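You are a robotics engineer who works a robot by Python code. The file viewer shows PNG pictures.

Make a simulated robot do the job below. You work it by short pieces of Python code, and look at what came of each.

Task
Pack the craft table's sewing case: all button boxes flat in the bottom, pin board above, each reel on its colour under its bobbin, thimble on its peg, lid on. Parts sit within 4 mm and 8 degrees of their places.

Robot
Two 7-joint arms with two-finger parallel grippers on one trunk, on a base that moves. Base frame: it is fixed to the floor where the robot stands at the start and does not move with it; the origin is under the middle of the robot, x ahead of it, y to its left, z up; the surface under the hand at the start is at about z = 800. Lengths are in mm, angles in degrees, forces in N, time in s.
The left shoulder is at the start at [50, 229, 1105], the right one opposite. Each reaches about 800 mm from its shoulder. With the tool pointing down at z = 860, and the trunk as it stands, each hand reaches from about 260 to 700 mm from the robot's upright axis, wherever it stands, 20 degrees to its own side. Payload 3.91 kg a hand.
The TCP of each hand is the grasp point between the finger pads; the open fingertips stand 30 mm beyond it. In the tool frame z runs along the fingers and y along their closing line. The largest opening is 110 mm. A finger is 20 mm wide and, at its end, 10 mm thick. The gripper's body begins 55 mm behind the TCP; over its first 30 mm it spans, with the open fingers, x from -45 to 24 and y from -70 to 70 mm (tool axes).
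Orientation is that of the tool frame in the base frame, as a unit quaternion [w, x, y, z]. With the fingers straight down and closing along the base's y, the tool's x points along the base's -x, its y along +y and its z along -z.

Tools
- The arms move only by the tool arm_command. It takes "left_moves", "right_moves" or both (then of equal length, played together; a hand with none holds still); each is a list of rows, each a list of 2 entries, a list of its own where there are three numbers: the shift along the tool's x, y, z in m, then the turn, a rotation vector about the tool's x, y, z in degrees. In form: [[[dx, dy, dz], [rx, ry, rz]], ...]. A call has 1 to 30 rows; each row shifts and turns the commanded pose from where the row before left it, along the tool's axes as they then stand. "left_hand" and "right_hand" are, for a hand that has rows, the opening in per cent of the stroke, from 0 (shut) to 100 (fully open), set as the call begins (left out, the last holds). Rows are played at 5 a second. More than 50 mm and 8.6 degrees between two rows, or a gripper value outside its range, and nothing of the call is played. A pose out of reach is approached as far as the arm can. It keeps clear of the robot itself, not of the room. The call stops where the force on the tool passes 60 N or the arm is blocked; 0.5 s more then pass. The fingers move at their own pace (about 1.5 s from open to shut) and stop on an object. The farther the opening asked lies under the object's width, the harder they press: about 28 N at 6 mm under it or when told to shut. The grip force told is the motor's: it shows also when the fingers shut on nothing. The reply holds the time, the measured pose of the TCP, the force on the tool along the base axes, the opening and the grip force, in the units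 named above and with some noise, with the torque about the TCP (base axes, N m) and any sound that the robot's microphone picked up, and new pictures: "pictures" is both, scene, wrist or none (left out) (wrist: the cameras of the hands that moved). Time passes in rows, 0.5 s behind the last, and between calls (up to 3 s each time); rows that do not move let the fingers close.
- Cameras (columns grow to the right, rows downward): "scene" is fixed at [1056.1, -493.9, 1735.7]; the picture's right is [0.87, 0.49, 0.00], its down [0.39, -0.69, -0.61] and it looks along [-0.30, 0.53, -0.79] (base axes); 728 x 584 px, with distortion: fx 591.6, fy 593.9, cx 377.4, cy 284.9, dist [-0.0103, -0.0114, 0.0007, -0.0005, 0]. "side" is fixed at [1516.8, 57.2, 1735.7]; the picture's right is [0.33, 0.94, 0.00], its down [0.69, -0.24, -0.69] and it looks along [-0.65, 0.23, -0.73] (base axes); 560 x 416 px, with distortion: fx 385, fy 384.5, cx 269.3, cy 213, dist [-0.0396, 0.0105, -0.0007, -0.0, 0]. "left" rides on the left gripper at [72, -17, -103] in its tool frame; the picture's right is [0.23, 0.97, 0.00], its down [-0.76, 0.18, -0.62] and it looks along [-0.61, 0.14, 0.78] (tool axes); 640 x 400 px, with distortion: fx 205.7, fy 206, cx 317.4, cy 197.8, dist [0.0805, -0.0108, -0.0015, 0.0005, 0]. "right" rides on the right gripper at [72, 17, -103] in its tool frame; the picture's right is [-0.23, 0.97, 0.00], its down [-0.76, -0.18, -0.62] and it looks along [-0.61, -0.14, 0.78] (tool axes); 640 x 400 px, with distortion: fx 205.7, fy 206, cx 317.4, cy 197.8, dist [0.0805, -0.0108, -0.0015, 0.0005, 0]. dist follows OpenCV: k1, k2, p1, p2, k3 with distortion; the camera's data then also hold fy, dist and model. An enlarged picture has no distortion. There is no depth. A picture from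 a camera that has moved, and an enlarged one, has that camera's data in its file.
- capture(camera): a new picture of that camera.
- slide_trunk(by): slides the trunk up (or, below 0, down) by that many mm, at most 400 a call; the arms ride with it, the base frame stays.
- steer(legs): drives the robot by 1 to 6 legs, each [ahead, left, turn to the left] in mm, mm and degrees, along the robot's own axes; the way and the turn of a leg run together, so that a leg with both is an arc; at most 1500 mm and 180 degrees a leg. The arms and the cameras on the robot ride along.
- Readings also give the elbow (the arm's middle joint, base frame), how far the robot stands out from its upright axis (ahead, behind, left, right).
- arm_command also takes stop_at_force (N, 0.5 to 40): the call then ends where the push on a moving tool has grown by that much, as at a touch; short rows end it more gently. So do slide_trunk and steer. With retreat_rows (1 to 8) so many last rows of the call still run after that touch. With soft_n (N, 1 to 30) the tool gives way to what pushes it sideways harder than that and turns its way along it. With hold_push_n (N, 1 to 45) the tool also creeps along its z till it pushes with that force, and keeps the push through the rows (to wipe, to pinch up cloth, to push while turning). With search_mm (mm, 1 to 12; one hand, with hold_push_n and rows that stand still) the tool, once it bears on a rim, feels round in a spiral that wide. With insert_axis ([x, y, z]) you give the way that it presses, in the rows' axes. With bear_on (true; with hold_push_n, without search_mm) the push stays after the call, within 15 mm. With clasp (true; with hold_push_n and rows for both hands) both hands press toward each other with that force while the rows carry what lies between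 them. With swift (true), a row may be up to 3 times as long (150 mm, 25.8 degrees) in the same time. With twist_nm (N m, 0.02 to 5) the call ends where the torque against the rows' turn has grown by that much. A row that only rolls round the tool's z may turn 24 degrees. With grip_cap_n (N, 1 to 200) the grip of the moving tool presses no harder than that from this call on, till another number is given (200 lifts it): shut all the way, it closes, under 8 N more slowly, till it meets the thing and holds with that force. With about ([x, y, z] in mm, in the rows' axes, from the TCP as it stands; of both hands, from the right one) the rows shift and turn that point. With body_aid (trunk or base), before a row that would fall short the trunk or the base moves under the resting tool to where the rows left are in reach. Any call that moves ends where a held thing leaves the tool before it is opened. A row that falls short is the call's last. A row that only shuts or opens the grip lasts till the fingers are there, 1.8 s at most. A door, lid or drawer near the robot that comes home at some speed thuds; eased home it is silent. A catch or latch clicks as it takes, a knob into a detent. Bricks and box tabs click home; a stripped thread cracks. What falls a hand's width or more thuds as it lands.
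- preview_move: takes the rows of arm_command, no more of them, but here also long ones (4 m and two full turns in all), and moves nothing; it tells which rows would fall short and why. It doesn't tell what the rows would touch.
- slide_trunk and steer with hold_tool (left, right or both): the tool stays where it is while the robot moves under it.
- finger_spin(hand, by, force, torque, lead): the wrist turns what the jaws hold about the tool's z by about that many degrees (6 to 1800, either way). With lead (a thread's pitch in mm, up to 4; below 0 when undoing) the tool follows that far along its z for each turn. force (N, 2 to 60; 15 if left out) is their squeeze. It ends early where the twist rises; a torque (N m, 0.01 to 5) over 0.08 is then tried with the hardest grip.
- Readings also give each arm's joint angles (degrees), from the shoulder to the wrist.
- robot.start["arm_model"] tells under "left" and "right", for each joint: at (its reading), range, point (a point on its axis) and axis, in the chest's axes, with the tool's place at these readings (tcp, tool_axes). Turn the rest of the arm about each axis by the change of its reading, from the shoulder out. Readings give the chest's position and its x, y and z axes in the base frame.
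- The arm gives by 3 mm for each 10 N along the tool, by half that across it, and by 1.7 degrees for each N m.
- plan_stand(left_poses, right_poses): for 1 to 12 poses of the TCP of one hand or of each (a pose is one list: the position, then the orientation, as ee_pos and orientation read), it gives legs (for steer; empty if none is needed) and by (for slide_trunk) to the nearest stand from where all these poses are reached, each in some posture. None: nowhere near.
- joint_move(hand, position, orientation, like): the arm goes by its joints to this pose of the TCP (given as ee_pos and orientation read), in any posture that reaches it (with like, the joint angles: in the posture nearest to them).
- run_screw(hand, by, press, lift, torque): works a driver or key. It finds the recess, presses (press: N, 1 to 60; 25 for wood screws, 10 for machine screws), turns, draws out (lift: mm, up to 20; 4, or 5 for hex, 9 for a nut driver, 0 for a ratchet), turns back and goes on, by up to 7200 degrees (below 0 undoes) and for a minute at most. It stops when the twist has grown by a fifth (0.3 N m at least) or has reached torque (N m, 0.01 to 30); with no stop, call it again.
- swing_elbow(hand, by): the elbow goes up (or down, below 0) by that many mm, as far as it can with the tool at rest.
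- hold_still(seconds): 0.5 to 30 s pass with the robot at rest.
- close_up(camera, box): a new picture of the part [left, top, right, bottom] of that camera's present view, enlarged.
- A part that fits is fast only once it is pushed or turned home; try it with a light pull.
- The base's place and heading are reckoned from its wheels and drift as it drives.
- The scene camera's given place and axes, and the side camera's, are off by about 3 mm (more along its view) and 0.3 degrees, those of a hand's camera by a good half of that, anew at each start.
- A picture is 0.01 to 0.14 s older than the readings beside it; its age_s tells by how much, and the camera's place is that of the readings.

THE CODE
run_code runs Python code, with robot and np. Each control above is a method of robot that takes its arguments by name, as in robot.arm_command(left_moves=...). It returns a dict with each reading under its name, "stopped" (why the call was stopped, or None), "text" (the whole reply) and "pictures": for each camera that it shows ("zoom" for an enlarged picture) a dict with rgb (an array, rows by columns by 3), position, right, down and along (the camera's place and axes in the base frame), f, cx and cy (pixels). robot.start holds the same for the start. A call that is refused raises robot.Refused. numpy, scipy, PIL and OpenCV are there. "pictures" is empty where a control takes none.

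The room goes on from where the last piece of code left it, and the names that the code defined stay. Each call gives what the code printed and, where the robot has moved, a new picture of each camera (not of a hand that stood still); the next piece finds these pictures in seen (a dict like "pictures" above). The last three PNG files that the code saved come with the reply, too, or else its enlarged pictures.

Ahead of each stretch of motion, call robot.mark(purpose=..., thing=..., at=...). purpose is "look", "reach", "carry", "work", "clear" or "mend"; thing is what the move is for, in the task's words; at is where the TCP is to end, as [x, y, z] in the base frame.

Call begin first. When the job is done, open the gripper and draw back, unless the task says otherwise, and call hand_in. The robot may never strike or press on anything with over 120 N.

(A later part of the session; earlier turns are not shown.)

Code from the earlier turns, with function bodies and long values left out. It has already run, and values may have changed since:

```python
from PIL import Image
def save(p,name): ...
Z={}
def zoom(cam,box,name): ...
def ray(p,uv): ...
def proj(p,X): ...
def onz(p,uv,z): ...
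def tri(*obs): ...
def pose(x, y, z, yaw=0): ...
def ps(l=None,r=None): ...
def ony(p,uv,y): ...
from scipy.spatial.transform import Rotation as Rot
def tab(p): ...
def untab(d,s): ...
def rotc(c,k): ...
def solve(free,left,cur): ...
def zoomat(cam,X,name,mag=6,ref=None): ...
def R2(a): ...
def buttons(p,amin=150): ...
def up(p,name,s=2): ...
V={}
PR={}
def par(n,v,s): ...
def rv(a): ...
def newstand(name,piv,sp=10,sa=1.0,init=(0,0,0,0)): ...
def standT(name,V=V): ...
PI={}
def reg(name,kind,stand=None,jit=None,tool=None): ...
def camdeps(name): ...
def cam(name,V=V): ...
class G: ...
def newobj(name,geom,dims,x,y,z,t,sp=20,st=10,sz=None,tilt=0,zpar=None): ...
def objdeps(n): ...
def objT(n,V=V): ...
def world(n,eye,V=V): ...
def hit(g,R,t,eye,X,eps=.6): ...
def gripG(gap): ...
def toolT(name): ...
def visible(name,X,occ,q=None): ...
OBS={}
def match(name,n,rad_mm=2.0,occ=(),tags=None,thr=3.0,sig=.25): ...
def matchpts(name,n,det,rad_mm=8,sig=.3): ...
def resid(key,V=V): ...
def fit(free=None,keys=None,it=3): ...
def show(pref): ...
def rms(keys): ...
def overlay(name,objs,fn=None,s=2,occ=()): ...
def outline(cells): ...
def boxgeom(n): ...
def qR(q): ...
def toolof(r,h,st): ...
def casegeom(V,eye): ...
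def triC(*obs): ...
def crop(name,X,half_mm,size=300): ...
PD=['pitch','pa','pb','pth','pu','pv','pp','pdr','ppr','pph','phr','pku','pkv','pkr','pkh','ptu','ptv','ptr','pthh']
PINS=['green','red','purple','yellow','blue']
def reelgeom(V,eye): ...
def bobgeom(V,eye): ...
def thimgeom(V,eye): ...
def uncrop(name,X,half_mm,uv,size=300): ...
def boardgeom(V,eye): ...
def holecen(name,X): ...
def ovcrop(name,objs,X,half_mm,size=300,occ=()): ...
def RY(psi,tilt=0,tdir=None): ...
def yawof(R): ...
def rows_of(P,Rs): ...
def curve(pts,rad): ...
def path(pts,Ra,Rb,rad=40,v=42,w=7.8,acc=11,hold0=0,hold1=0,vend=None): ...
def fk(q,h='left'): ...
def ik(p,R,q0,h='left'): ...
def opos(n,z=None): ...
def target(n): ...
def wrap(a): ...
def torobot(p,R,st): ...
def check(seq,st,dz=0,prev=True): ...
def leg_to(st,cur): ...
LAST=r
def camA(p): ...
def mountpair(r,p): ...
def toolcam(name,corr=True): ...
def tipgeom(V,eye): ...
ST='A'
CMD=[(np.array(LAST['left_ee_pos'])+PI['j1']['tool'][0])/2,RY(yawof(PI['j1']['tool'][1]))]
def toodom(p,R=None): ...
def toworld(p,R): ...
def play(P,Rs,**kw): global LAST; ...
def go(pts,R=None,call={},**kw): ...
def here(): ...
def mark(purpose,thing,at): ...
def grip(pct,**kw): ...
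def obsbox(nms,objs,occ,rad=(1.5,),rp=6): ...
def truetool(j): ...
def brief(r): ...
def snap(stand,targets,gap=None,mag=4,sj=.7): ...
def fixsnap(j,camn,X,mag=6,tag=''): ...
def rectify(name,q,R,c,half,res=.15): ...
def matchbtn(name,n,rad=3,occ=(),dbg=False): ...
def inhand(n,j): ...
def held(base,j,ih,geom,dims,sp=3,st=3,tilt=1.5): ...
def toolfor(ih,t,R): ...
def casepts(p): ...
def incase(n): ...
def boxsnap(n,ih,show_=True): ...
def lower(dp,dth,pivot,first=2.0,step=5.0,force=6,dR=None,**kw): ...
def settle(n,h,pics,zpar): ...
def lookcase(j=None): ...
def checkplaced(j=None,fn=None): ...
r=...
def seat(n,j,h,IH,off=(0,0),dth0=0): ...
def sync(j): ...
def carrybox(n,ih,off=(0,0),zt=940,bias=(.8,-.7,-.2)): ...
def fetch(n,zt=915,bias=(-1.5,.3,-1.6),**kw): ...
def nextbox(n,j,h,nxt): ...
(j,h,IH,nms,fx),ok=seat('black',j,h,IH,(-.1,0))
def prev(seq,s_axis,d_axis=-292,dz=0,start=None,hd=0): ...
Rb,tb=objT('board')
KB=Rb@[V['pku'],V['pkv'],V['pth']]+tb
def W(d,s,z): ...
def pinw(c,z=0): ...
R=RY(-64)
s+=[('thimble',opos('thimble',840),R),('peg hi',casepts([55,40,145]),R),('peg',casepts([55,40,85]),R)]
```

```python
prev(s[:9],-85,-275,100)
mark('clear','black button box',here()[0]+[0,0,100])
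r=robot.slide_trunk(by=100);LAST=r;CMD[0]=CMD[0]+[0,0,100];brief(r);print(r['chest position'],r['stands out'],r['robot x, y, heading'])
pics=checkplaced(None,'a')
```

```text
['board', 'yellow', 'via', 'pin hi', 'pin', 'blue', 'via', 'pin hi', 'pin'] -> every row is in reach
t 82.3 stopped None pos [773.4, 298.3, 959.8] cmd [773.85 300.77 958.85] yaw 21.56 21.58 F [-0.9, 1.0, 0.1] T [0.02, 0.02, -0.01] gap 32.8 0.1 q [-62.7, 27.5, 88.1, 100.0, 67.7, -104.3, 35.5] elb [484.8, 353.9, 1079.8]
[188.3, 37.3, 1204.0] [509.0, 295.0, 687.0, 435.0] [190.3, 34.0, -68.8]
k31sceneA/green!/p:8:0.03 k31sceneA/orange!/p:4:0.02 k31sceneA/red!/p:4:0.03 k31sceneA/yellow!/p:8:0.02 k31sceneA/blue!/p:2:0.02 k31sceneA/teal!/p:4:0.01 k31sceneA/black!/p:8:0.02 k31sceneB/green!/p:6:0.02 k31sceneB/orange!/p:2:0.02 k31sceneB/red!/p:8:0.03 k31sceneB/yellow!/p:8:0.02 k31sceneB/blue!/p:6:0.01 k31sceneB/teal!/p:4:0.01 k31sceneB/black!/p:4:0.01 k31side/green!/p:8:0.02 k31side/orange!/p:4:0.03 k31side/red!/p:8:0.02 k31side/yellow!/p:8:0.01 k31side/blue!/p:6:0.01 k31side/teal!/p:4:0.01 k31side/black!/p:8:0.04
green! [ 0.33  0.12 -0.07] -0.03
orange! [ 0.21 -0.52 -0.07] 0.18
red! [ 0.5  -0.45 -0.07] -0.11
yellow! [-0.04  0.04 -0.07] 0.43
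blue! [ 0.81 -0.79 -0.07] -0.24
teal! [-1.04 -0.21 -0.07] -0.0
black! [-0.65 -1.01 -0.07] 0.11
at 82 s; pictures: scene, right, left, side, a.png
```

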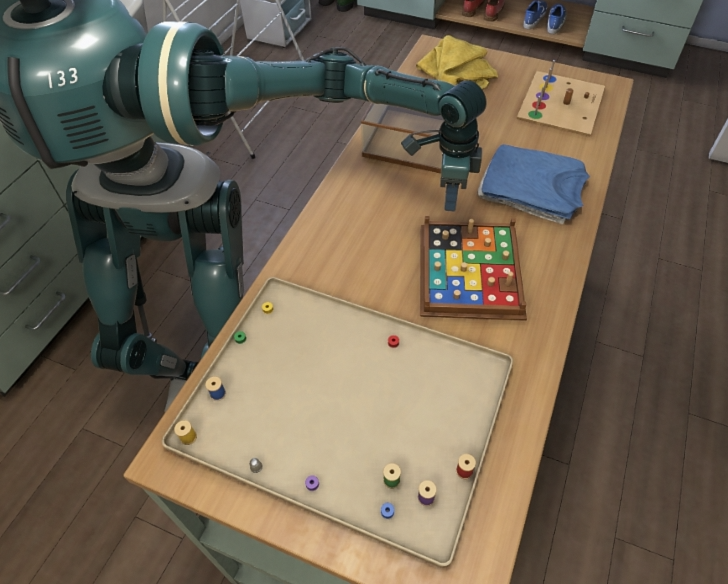

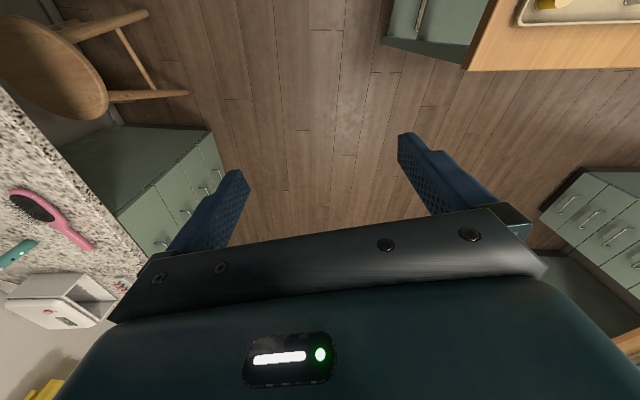

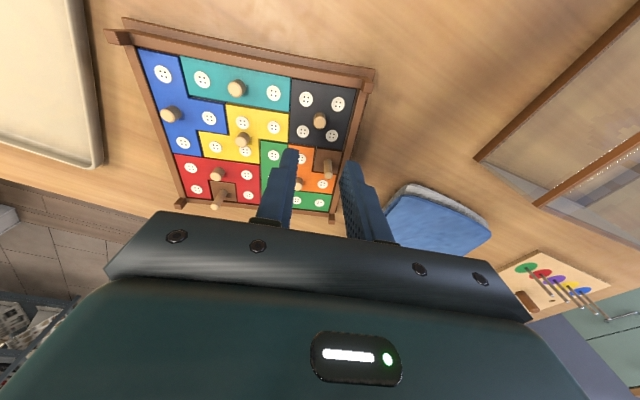

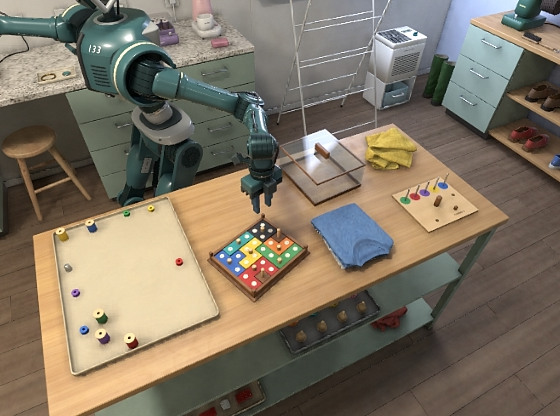

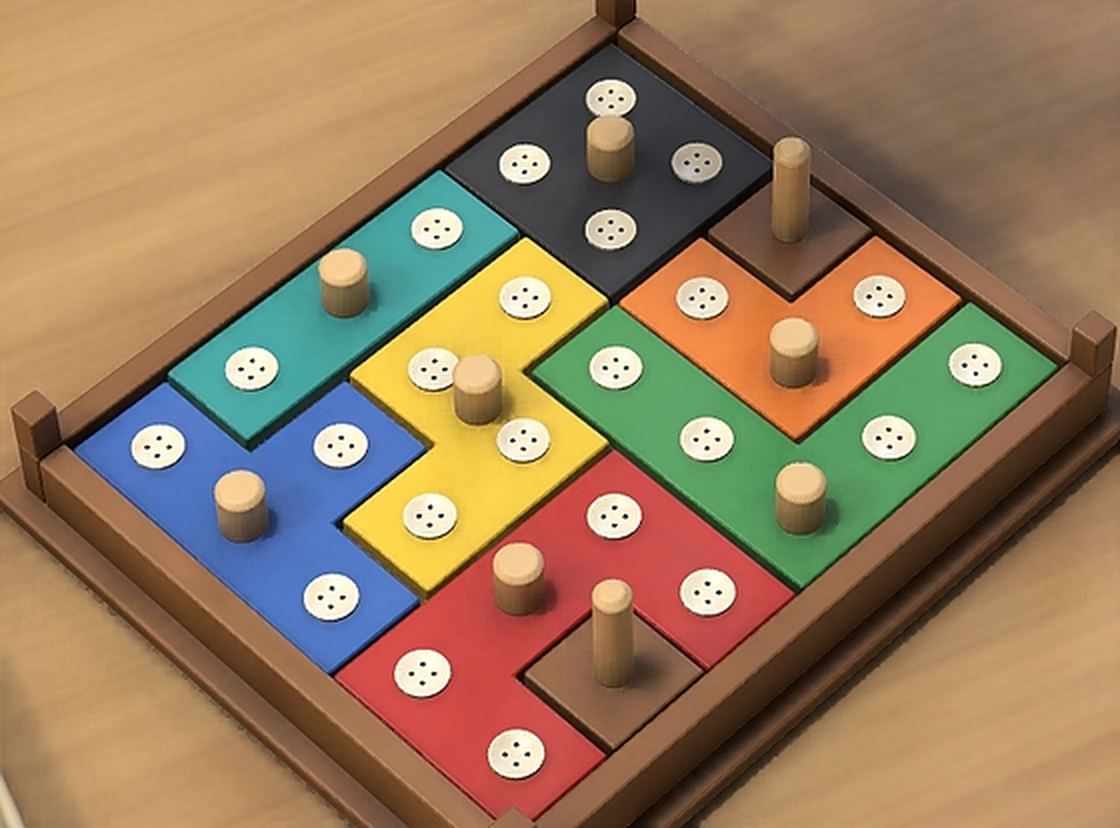

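```python
def drive(d,s,name,heading=None):
    global LAST,ST
    Rs,ts=standT(ST);c=Rs@np.array([*LAST['chest position'][:2],0])+ts;h0=LAST['robot x, y, heading'][2];c0=np.array(LAST['chest position'],float)
    A0=np.array(LAST['chest axes']);hw=h0+V[ST+'.t']
    leg=leg_to((*untab(d,s),hw if heading is None else heading),(c[0],c[1],hw));print('leg',leg)
    r=robot.steer(legs=[leg]);LAST=r;c1=np.array(r['chest position'],float);A1=np.array(r['chest axes'])
    dh=np.degrees(np.arctan2(A1[0][1],A1[0][0])-np.arctan2(A0[0][1],A0[0][0]));Rd=rv([0,0,dh])
    pc=Rd@(CMD[0]-c0)+c1;pc[2]=CMD[0][2];CMD[:]=[(pc+np.array(r['left_ee_pos']))/2,Rd@CMD[1]]
    off=Rs@np.array([c1[0],c1[1],0])+ts-[c1[0],c1[1],0]
    newstand(name,c1,12,1.0,init=(off[0],off[1],V[ST+'.z'],V[ST+'.t']));ST=name
    brief(r);print(r['chest position'],r['robot x, y, heading'],tab(c1+off));return r
Rb,tb=objT('board');KB=Rb@[V['pku'],V['pkv'],V['pth']]+tb
mark('reach','pin board',KB+[0,0,36])
r=drive(-284,640,'B')
j,nms=snap(ST,[tb+[-20,0,10],tb+[-40,60,20],tb+[-30,-60,20]],mag=[2,3.5,3.5])
overlay(nms[0],['board'],'a')
```

```text
leg [-604.4046177357138, 165.23718531770584, 0.0]
t 85.7 stopped None pos [702.7, 944.3, 960.0] cmd [702.68 944.95 959.43] yaw 21.56 21.64 F [-0.4, 0.6, 0.4] T [-0.06, 0.0, 0.01] gap 32.8 0.0 q [-62.7, 27.5, 88.2, 100.1, 67.8, -104.4, 35.5] elb [415.8, 995.9, 1083.0]
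[117.4, 681.5, 1204.8] [119.2, 678.7, -68.8] [-287.9   661.55]
at 86 s; pictures: scene, right, left, side, a.png
```

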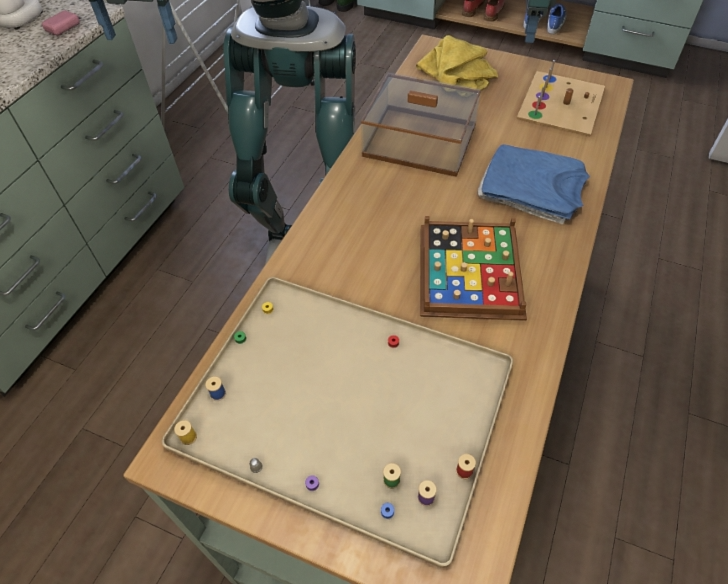

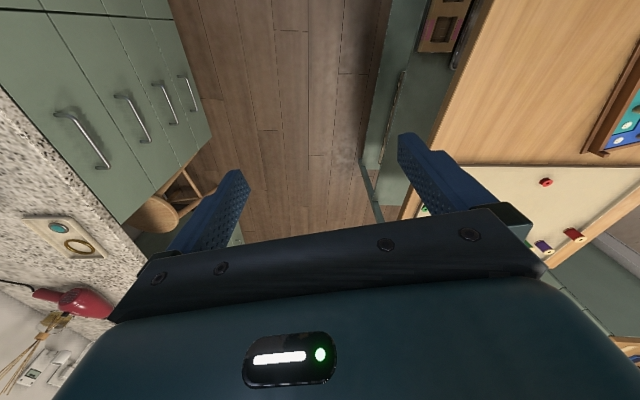

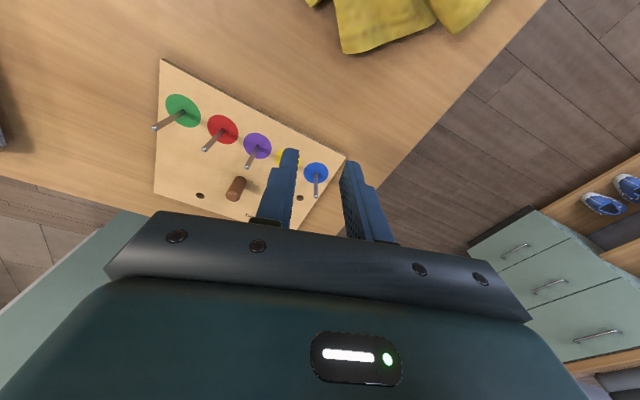

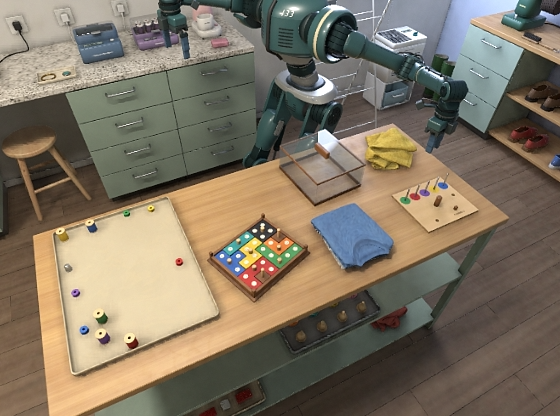

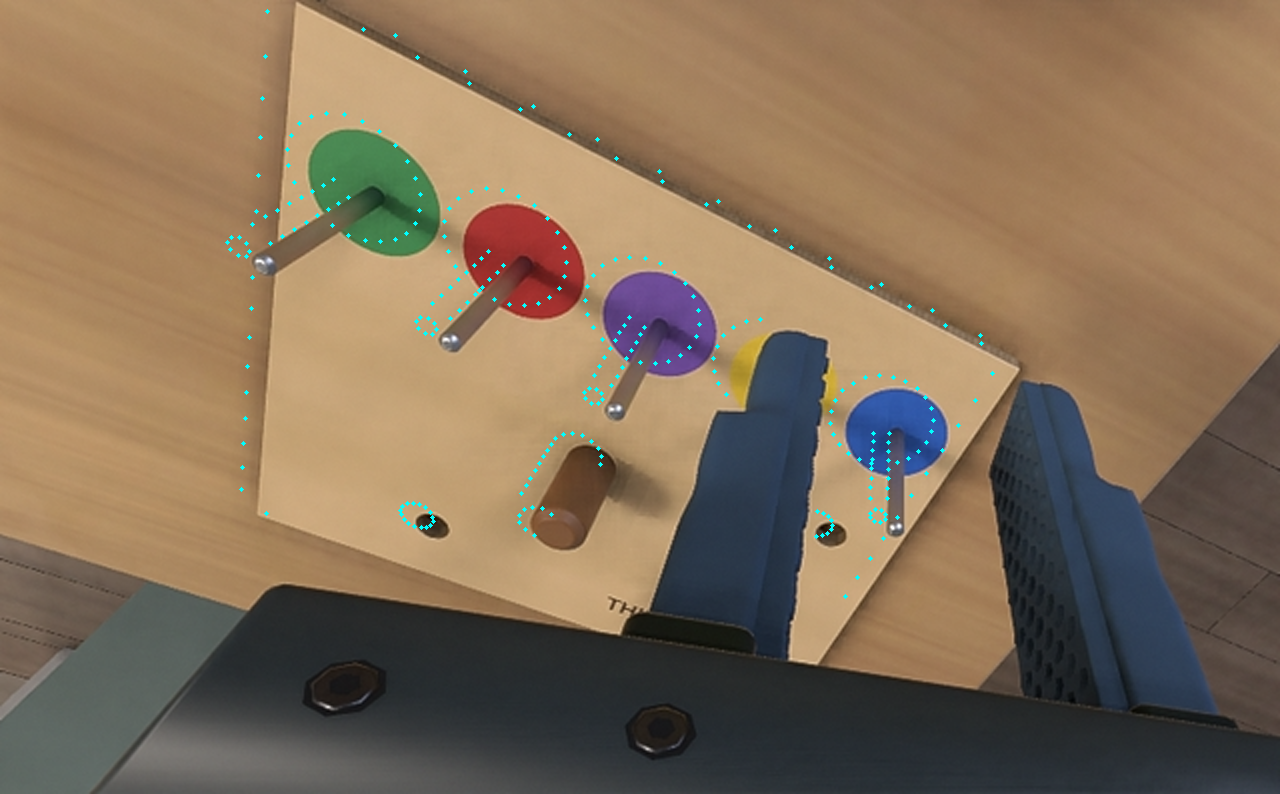

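```python
def register(j,nms,obj,sched,occ=(),extra=()):
    fr=lambda d:d.startswith(ST+'.') or d.startswith(j+'.')
    for rad,tags in sched:
        for nm in nms: match(nm,obj,rad,occ=occ,tags=tags,thr=5,sig=max(.25,rad/4))
        fit(fr,[k for k in OBS if k[0] in nms],it=2)
    show([ST+'.',j+'.']);rms([k for k in OBS if k[0] in nms])
BT=['edge','disc','hole','pin','knob']
register(j,nms,'board',[(10,['disc']),(6,['disc']),(3,['disc','edge']),(1.5,BT),(1,BT)])
overlay(nms[0],['board'],'a')
p,R=truetool(j);print(p,here()[0],yawof(R),yawof(here()[1]))
```

```text
B.x=-2.03(0.80) B.y=-8.62(1.11) B.z=-1.57(0.58) B.t=-0.03(0.08) j32.x=-0.00(0.70) j32.y=-0.02(0.70) j32.z=-0.57(0.57) j32.a=-0.05(0.03) j32.b=-0.05(0.05) j32.c=0.00(0.08)
j32_0/board/e:255:0.11 j32_1/board/e:176:0.06 j32_2/board/e:157:0.06
[700.13 936.01 958.11] [700.78 936.04 957.86] 21.695907815605977 21.61397148012038
at 86 s; pictures: a.png
```

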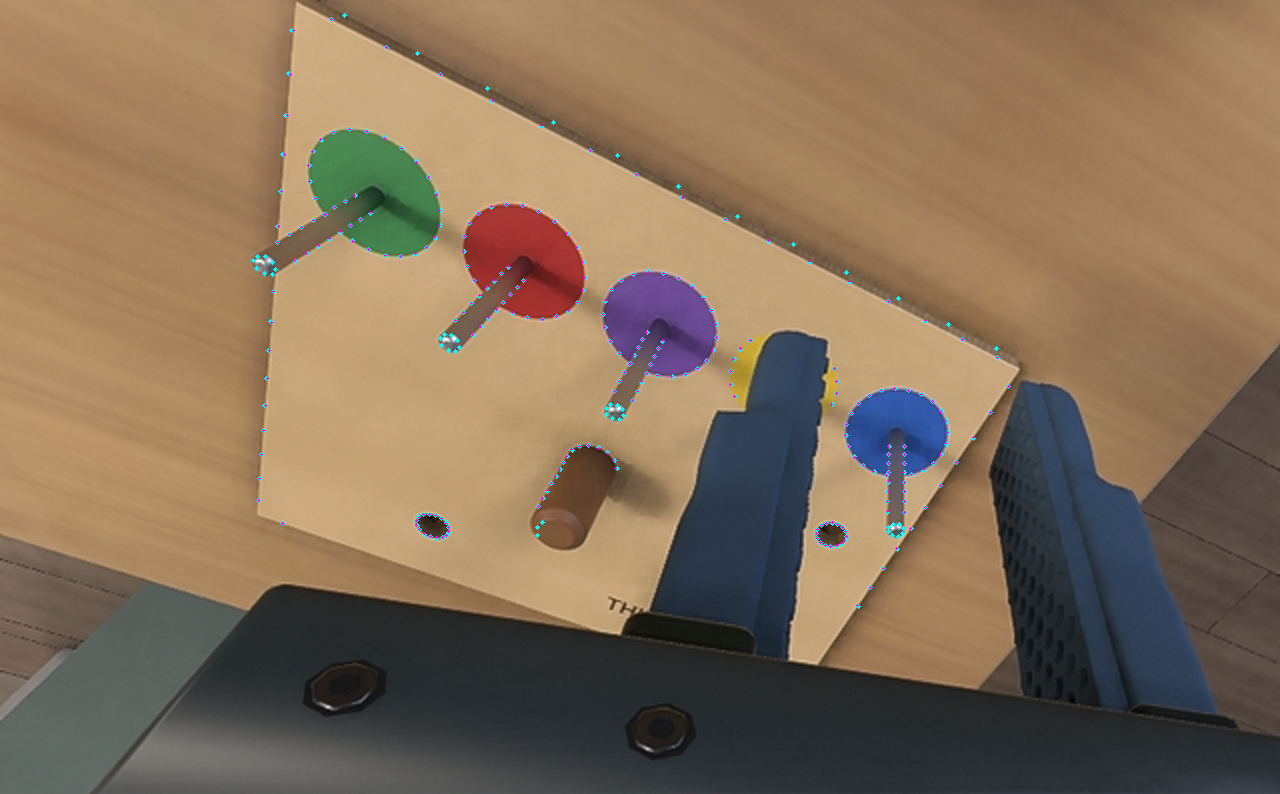

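```python
sync(j)
g=KB+[0,0,36.5];p0=here()[0]
mark('reach','pin board',g)
r=go([[g[0],g[1],p0[2]-15],g],RY(-92),rad=60,hold1=40,v=46,w=8.3,call=dict(left_hand=33))
Rt=here()[1]
j,nms=snap(ST,[KB+Rt@[15,0,0],KB+Rt@[30,-65,0],KB+Rt@[25,60,0]],mag=[1.4,2.6,2.6])
fr=lambda d:d.startswith(j+'.')
for rad,tags in[(3,['disc','edge']),(1.5,BT),(1,BT)]:
    for nm in nms: match(nm,'board',rad,tags=tags,thr=5)
    fit(fr,[k for k in OBS if k[0] in nms],it=2)
rms([k for k in OBS if k[0] in nms]);sync(j);p,R=truetool(j);print('knob in tool',R.T@(KB-p));overlay(nms[0],['board'],'a')
```

```text
sync [-0.65 -0.04  0.26] [-0.33 -0.29  0.08]
t 90.2 stopped None pos [844.6, 900.8, 844.8] cmd [845.06 903.87 843.73] yaw -91.94 -91.97 F [0.3, -0.1, -1.0] T [0.01, 0.02, 0.01] gap 36.5 0.0 q [-43.4, 52.3, 62.0, 56.8, 61.6, -85.0, -85.8] elb [545.3, 915.1, 1070.8]
j33_0/board/e:156:0.07 j33_1/board/e:84:0.05 j33_2/board/e:53:0.06
sync [ 0.69 -1.82  0.89] [0.04 0.05 0.26]
knob in tool [ 1.77 -0.71 37.39]
at 90 s; pictures: scene, left, side, a.png
```

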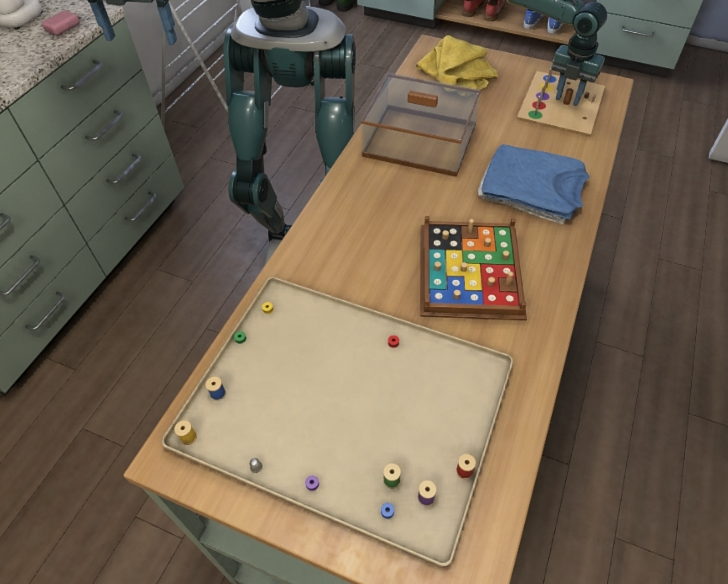

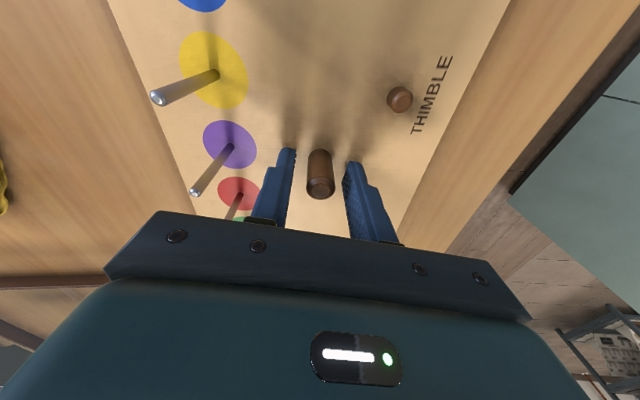

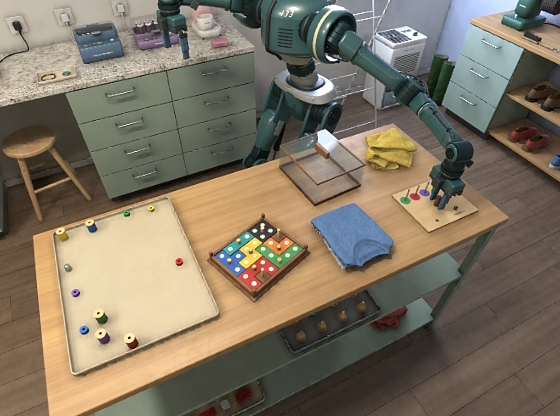

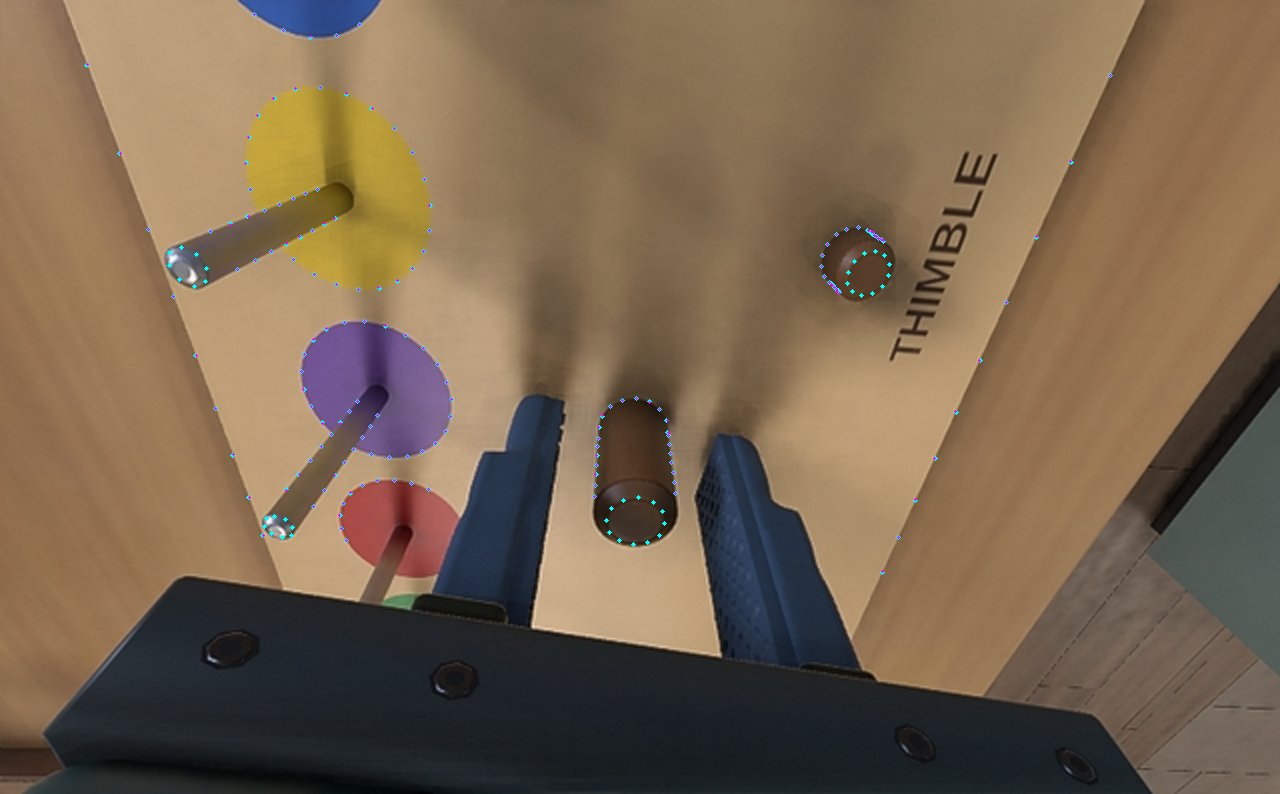

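```python
IH=inhand('board',j)
grip(0)
p0,R_=here();dth=V['case.t']-V['board.t']
mark('carry','pin board',casepts([V['pku'],V['pkv'],V['czp']+V['pth']+37]))
r=go([p0+[0,0,60],p0+[-3,25,118]],rv([0,0,dth])@R_,rad=40,hold0=30,v=36,acc=8)
def boardsnap(ih,ref=(),occ=(),rad0=3,fixed=True):
    p,Rt=here();c=p+Rt@ih[1]+[0,0,7]
    j,nms=snap(ST,[p+Rt@[15,0,37],p+Rt@[30,-65,37],p+Rt@[25,60,37]],mag=[1.1,2.6,2.6])
    d=CMD[0]-PI[j]['tool'][0]
    for k,a in zip('xyz',d): V[f'{j}.{k}']=a/2
    h=held('board',j,ih,boardgeom,PD,sp=5,tilt=2);PR[h+'.z']=(V[h+'.z'],3)
    for rad,tags in[(rad0,['disc','edge']),(1.5,BT),(1,BT)]:
        for nm in nms: match(nm,h,rad,tags=tags,thr=5)
        fit(lambda d:d.startswith(h+'.'),[k for k in OBS if k[0] in nms],it=2)
    ih2=inhand(h,j);print('in hand',ih2[1],np.degrees(Rot.from_matrix(ih2[0]@ih[0].T).as_rotvec()));show(h);rms([k for k in OBS if k[0] in nms])
    return j,h,ih2,nms
j,h,IH,nms=boardsnap(IH);overlay(nms[0],[h],'a')
```

```text
t 91.0 stopped None pos [844.4, 900.8, 844.8] cmd [845.74 902.05 844.62] yaw -91.94 -91.97 F [-0.7, -0.3, 0.1] T [0.01, 0.03, -0.02] gap 17.4 28.5 q [-43.4, 52.3, 62.0, 56.8, 61.6, -85.0, -85.8] elb [545.3, 915.1, 1070.8]
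t 93.1 stopped None pos [842.1, 928.2, 962.1] cmd [842.73 927.05 962.62] yaw -72.34 -72.36 F [0.0, -1.2, -3.2] T [-0.01, -0.04, 0.02] gap 17.4 27.9 q [-53.2, 53.6, 83.8, 64.3, 60.2, -101.2, -67.6] elb [545.3, 934.4, 1100.3]
in hand [  4.66 -12.68  44.18] [-0.01  0.03  0.  ]
board@j34.x=827.66(0.03) board@j34.y=918.51(0.03) board@j34.t=25.92(0.04) board@j34.z=916.68(0.07) board@j34.a=-0.23(0.08) board@j34.b=-0.38(0.05)
j34_0/board@j34/e:150:0.11 j34_1/board@j34/e:82:0.06 j34_2/board@j34/e:44:0.09
at 93 s; pictures: scene, left, side, a.png
```

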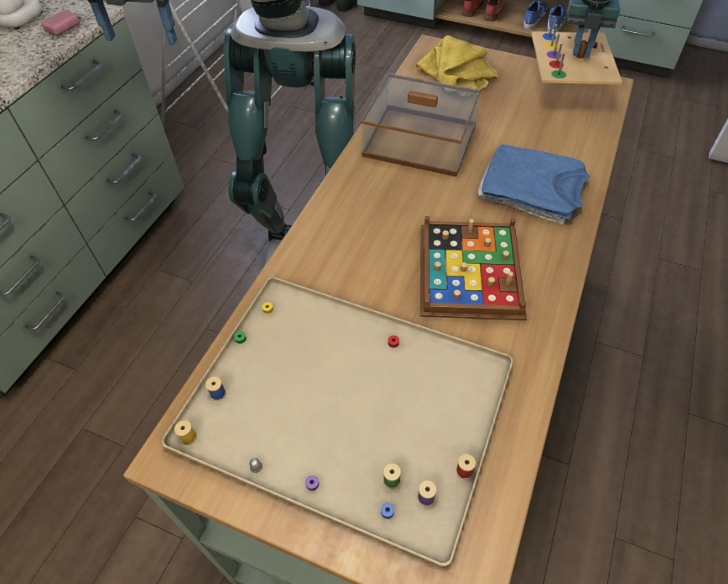

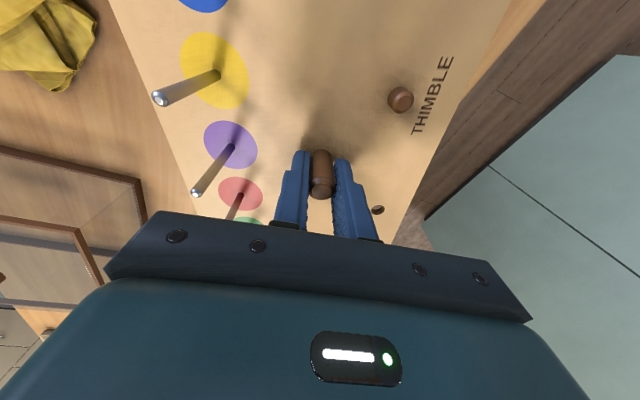

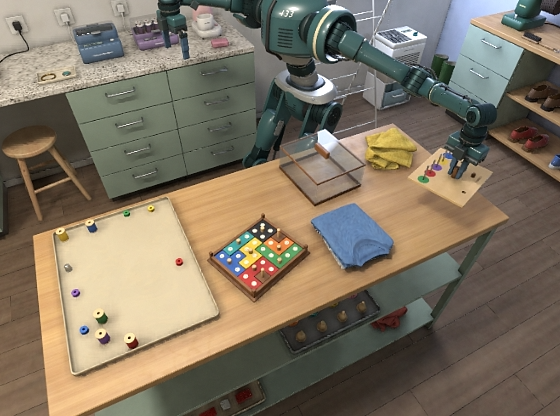

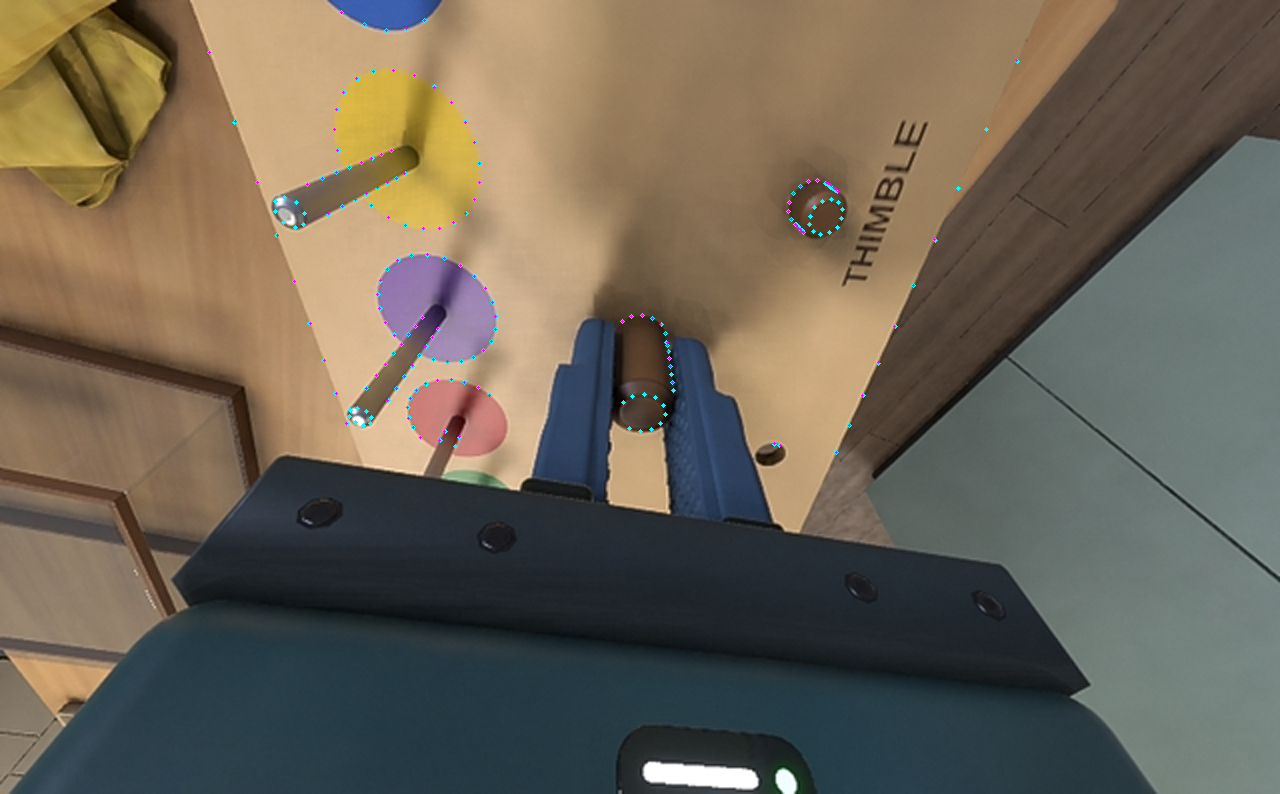

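```python
sync(j)
r=drive(-279,-72,'C')
j,h,IH,nms=boardsnap(IH)
c=objT(h)[1]+[0,0,10]
fx=[fixsnap(j,'scene',c,mag=4.2),fixsnap(j,'side',c,mag=4.5)]
overlay(fx[0],[h],'a',s=1.6);overlay(fx[1],[h],'b',s=2)
```

```text
sync [ 0.09  0.02 -0.11] [-0.25 -0.32  0.01]
leg [704.6365541629448, -172.42234049370444, 0.0]
t 97.1 stopped stopped in leg 1: the robot was blocked (base on something outside, left, 0.08 m up); the commanded pose is now the measured one pos [850.4, 864.0, 960.7] cmd [850.9  863.88 961.6 ] yaw -72.27 -72.24 F [0.8, 0.6, -3.7] T [-0.02, -0.03, -0.02] gap 17.4 28.1 q [-53.2, 53.7, 83.6, 64.4, 60.1, -101.3, -67.5] elb [555.0, 870.1, 1102.5]
   !! ['stops so far: 1', 'stopped in leg 1: the robot was blocked (base on something outside, left, 0.08 m up); the commanded pose is now the measured one']
[126.9, 615.1, 1204.3] [125.3, 613.9, -68.8] [-287.27  587.94]
in hand [  4.63 -12.72  44.16] [-0.03  0.01 -0.01]
board@j35.x=834.67(0.03) board@j35.y=855.89(0.04) board@j35.t=26.03(0.04) board@j35.z=916.09(0.07) board@j35.a=-0.16(0.08) board@j35.b=-0.18(0.05)
j35_0/board@j35/e:143:0.10 j35_1/board@j35/e:83:0.07 j35_2/board@j35/e:36:0.07
at 97 s; pictures: scene, right, left, side, a.png, b.png
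```

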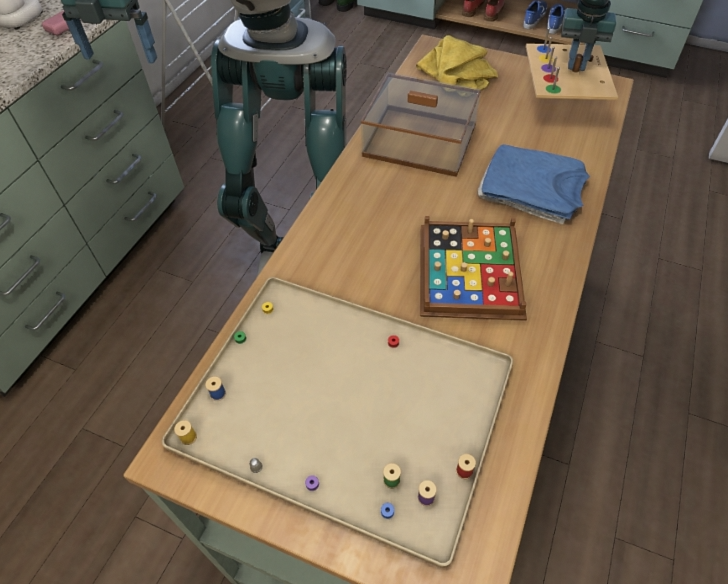

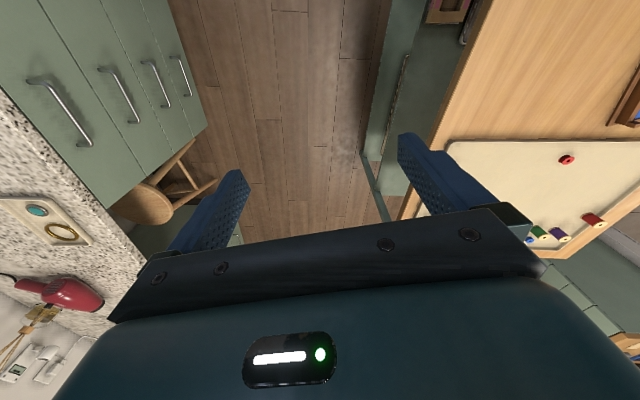

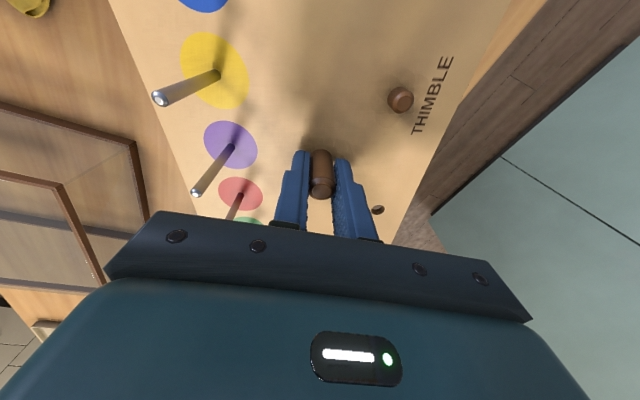

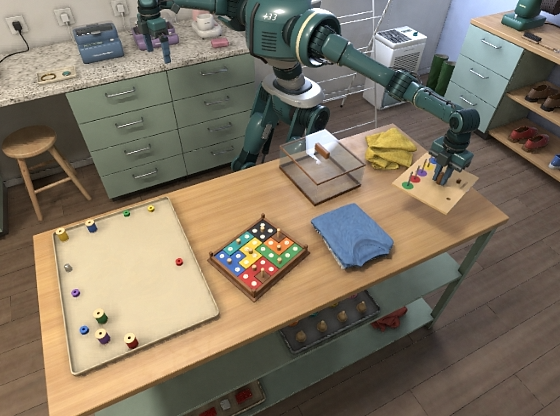

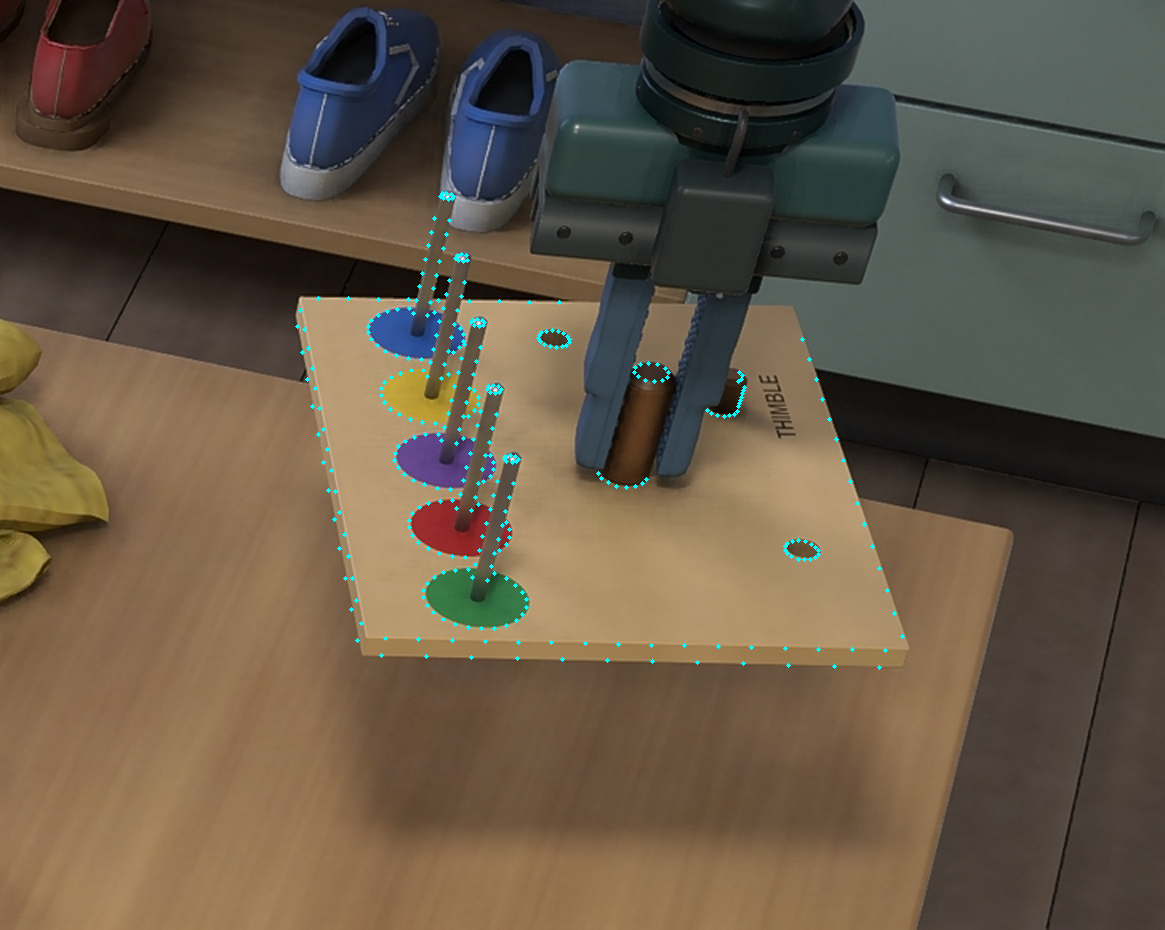

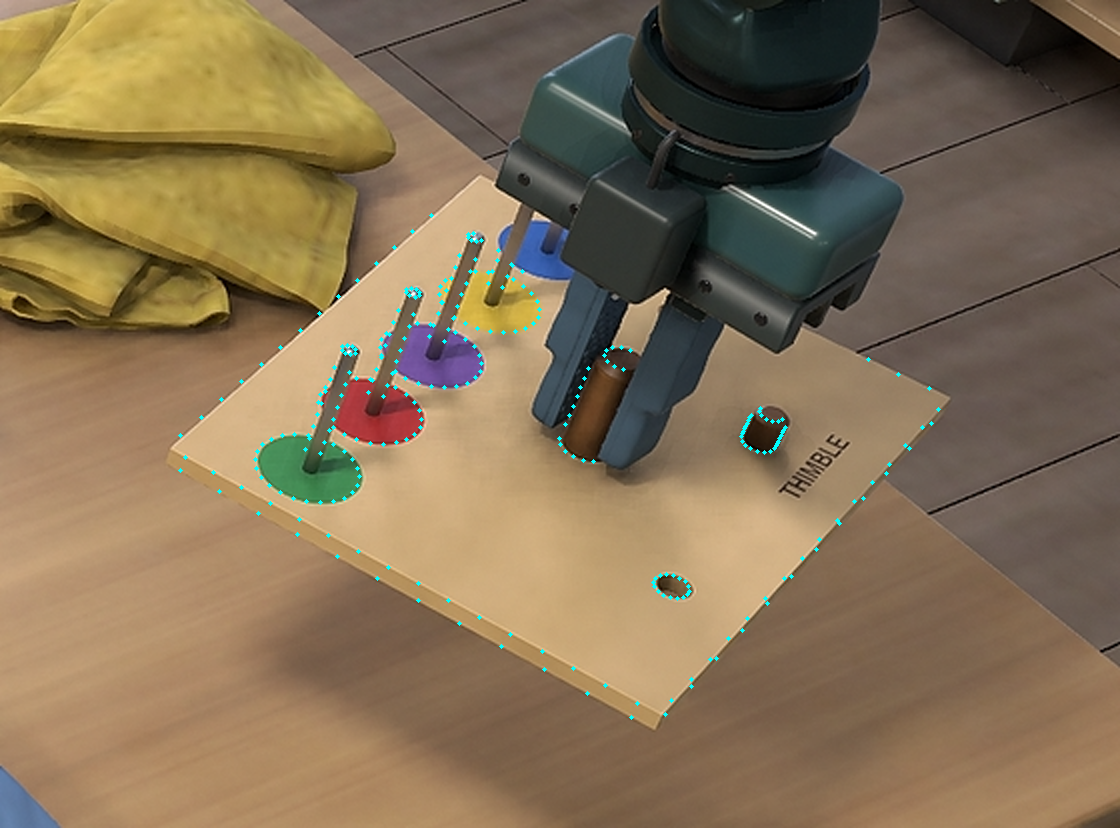

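```python
print(LAST['text'])
pr=robot.capture(camera='right')['pictures']['right'];Z['rC']=pr;reg('rC','right','C')
z1=robot.close_up(camera='right',box=[300,0,520,240])['pictures']['zoom'];Z['rCz']=z1;reg('rCz','right','C')
im=(255*(z1['rgb']/255.)**.7).astype(np.uint8);Image.fromarray(im).resize((im.shape[1]*2,im.shape[0]*2),Image.LANCZOS).save('a.png')
z2=robot.close_up(camera='scene',box=[190,130,350,290])['pictures']['zoom'];up(z2,'b',1.5)
for z in(0,80,120):
    print(z,[tab(onz(cam('rC'),uv,z)) for uv in[(386,5),(372,80),(361,155)]])
print([tab(onz(cam('rC'),uv,799)) for uv in[(490,5),(440,120)]])
```

```text
t: 97.1
left_ee_pos: [850.4, 864.0, 960.7]
left_orientation: [0.002, 0.59, 0.808, 0.001]
left_wrist_force: [0.8, 0.6, -3.7]
left_wrist_torque: [-0.02, -0.03, -0.02]
left_finger_gap: 17.4
left_finger_force: 28.1
left_joint angles: [-53.2, 53.7, 83.6, 64.4, 60.1, -101.3, -67.5]
left_elbow: [555.0, 870.1, 1102.5]
right_ee_pos: [178.0, 137.5, 1182.0]
right_orientation: [0.0, 0.563, 0.826, -0.001]
right_wrist_force: [-0.4, -1.1, 0.0]
right_wrist_torque: [0.04, 0.04, 0.0]
right_finger_gap: 109.9
right_finger_force: 0.1
right_joint angles: [99.9, 29.7, -73.0, 90.5, -80.5, 111.7, -116.2]
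right_elbow: [-98.9, 182.2, 1258.9]
trunk travel left (down, up): [-425.0, 78.0]
robot x, y, heading: [125.3, 613.9, -68.8]
stands out: [509.0, 295.0, 822.0, 435.0]
chest position: [126.9, 615.1, 1204.3]
chest axes: [[0.3644, -0.9312, 0.0], [0.9312, 0.3644, -0.0003], [0.0003, 0.0001, 1.0]]
stops so far: 1
stopped in leg 1: the robot was blocked (base on something outside, left, 0.08 m up); the commanded pose is now the measured one
0 [array([  3.54, 254.31]), array([  3.41, -22.34]), array([  20.88, -456.43])]
80 [array([-14.99, 249.8 ]), array([-15.11,  -9.59]), array([   1.26, -416.59])]
120 [array([-24.26, 247.54]), array([-24.37,  -3.22]), array([  -8.54, -396.67])]
[array([-13.23, 208.7 ]), array([-14.45,  29.63])]
at 97 s; pictures: a.png, b.png
```

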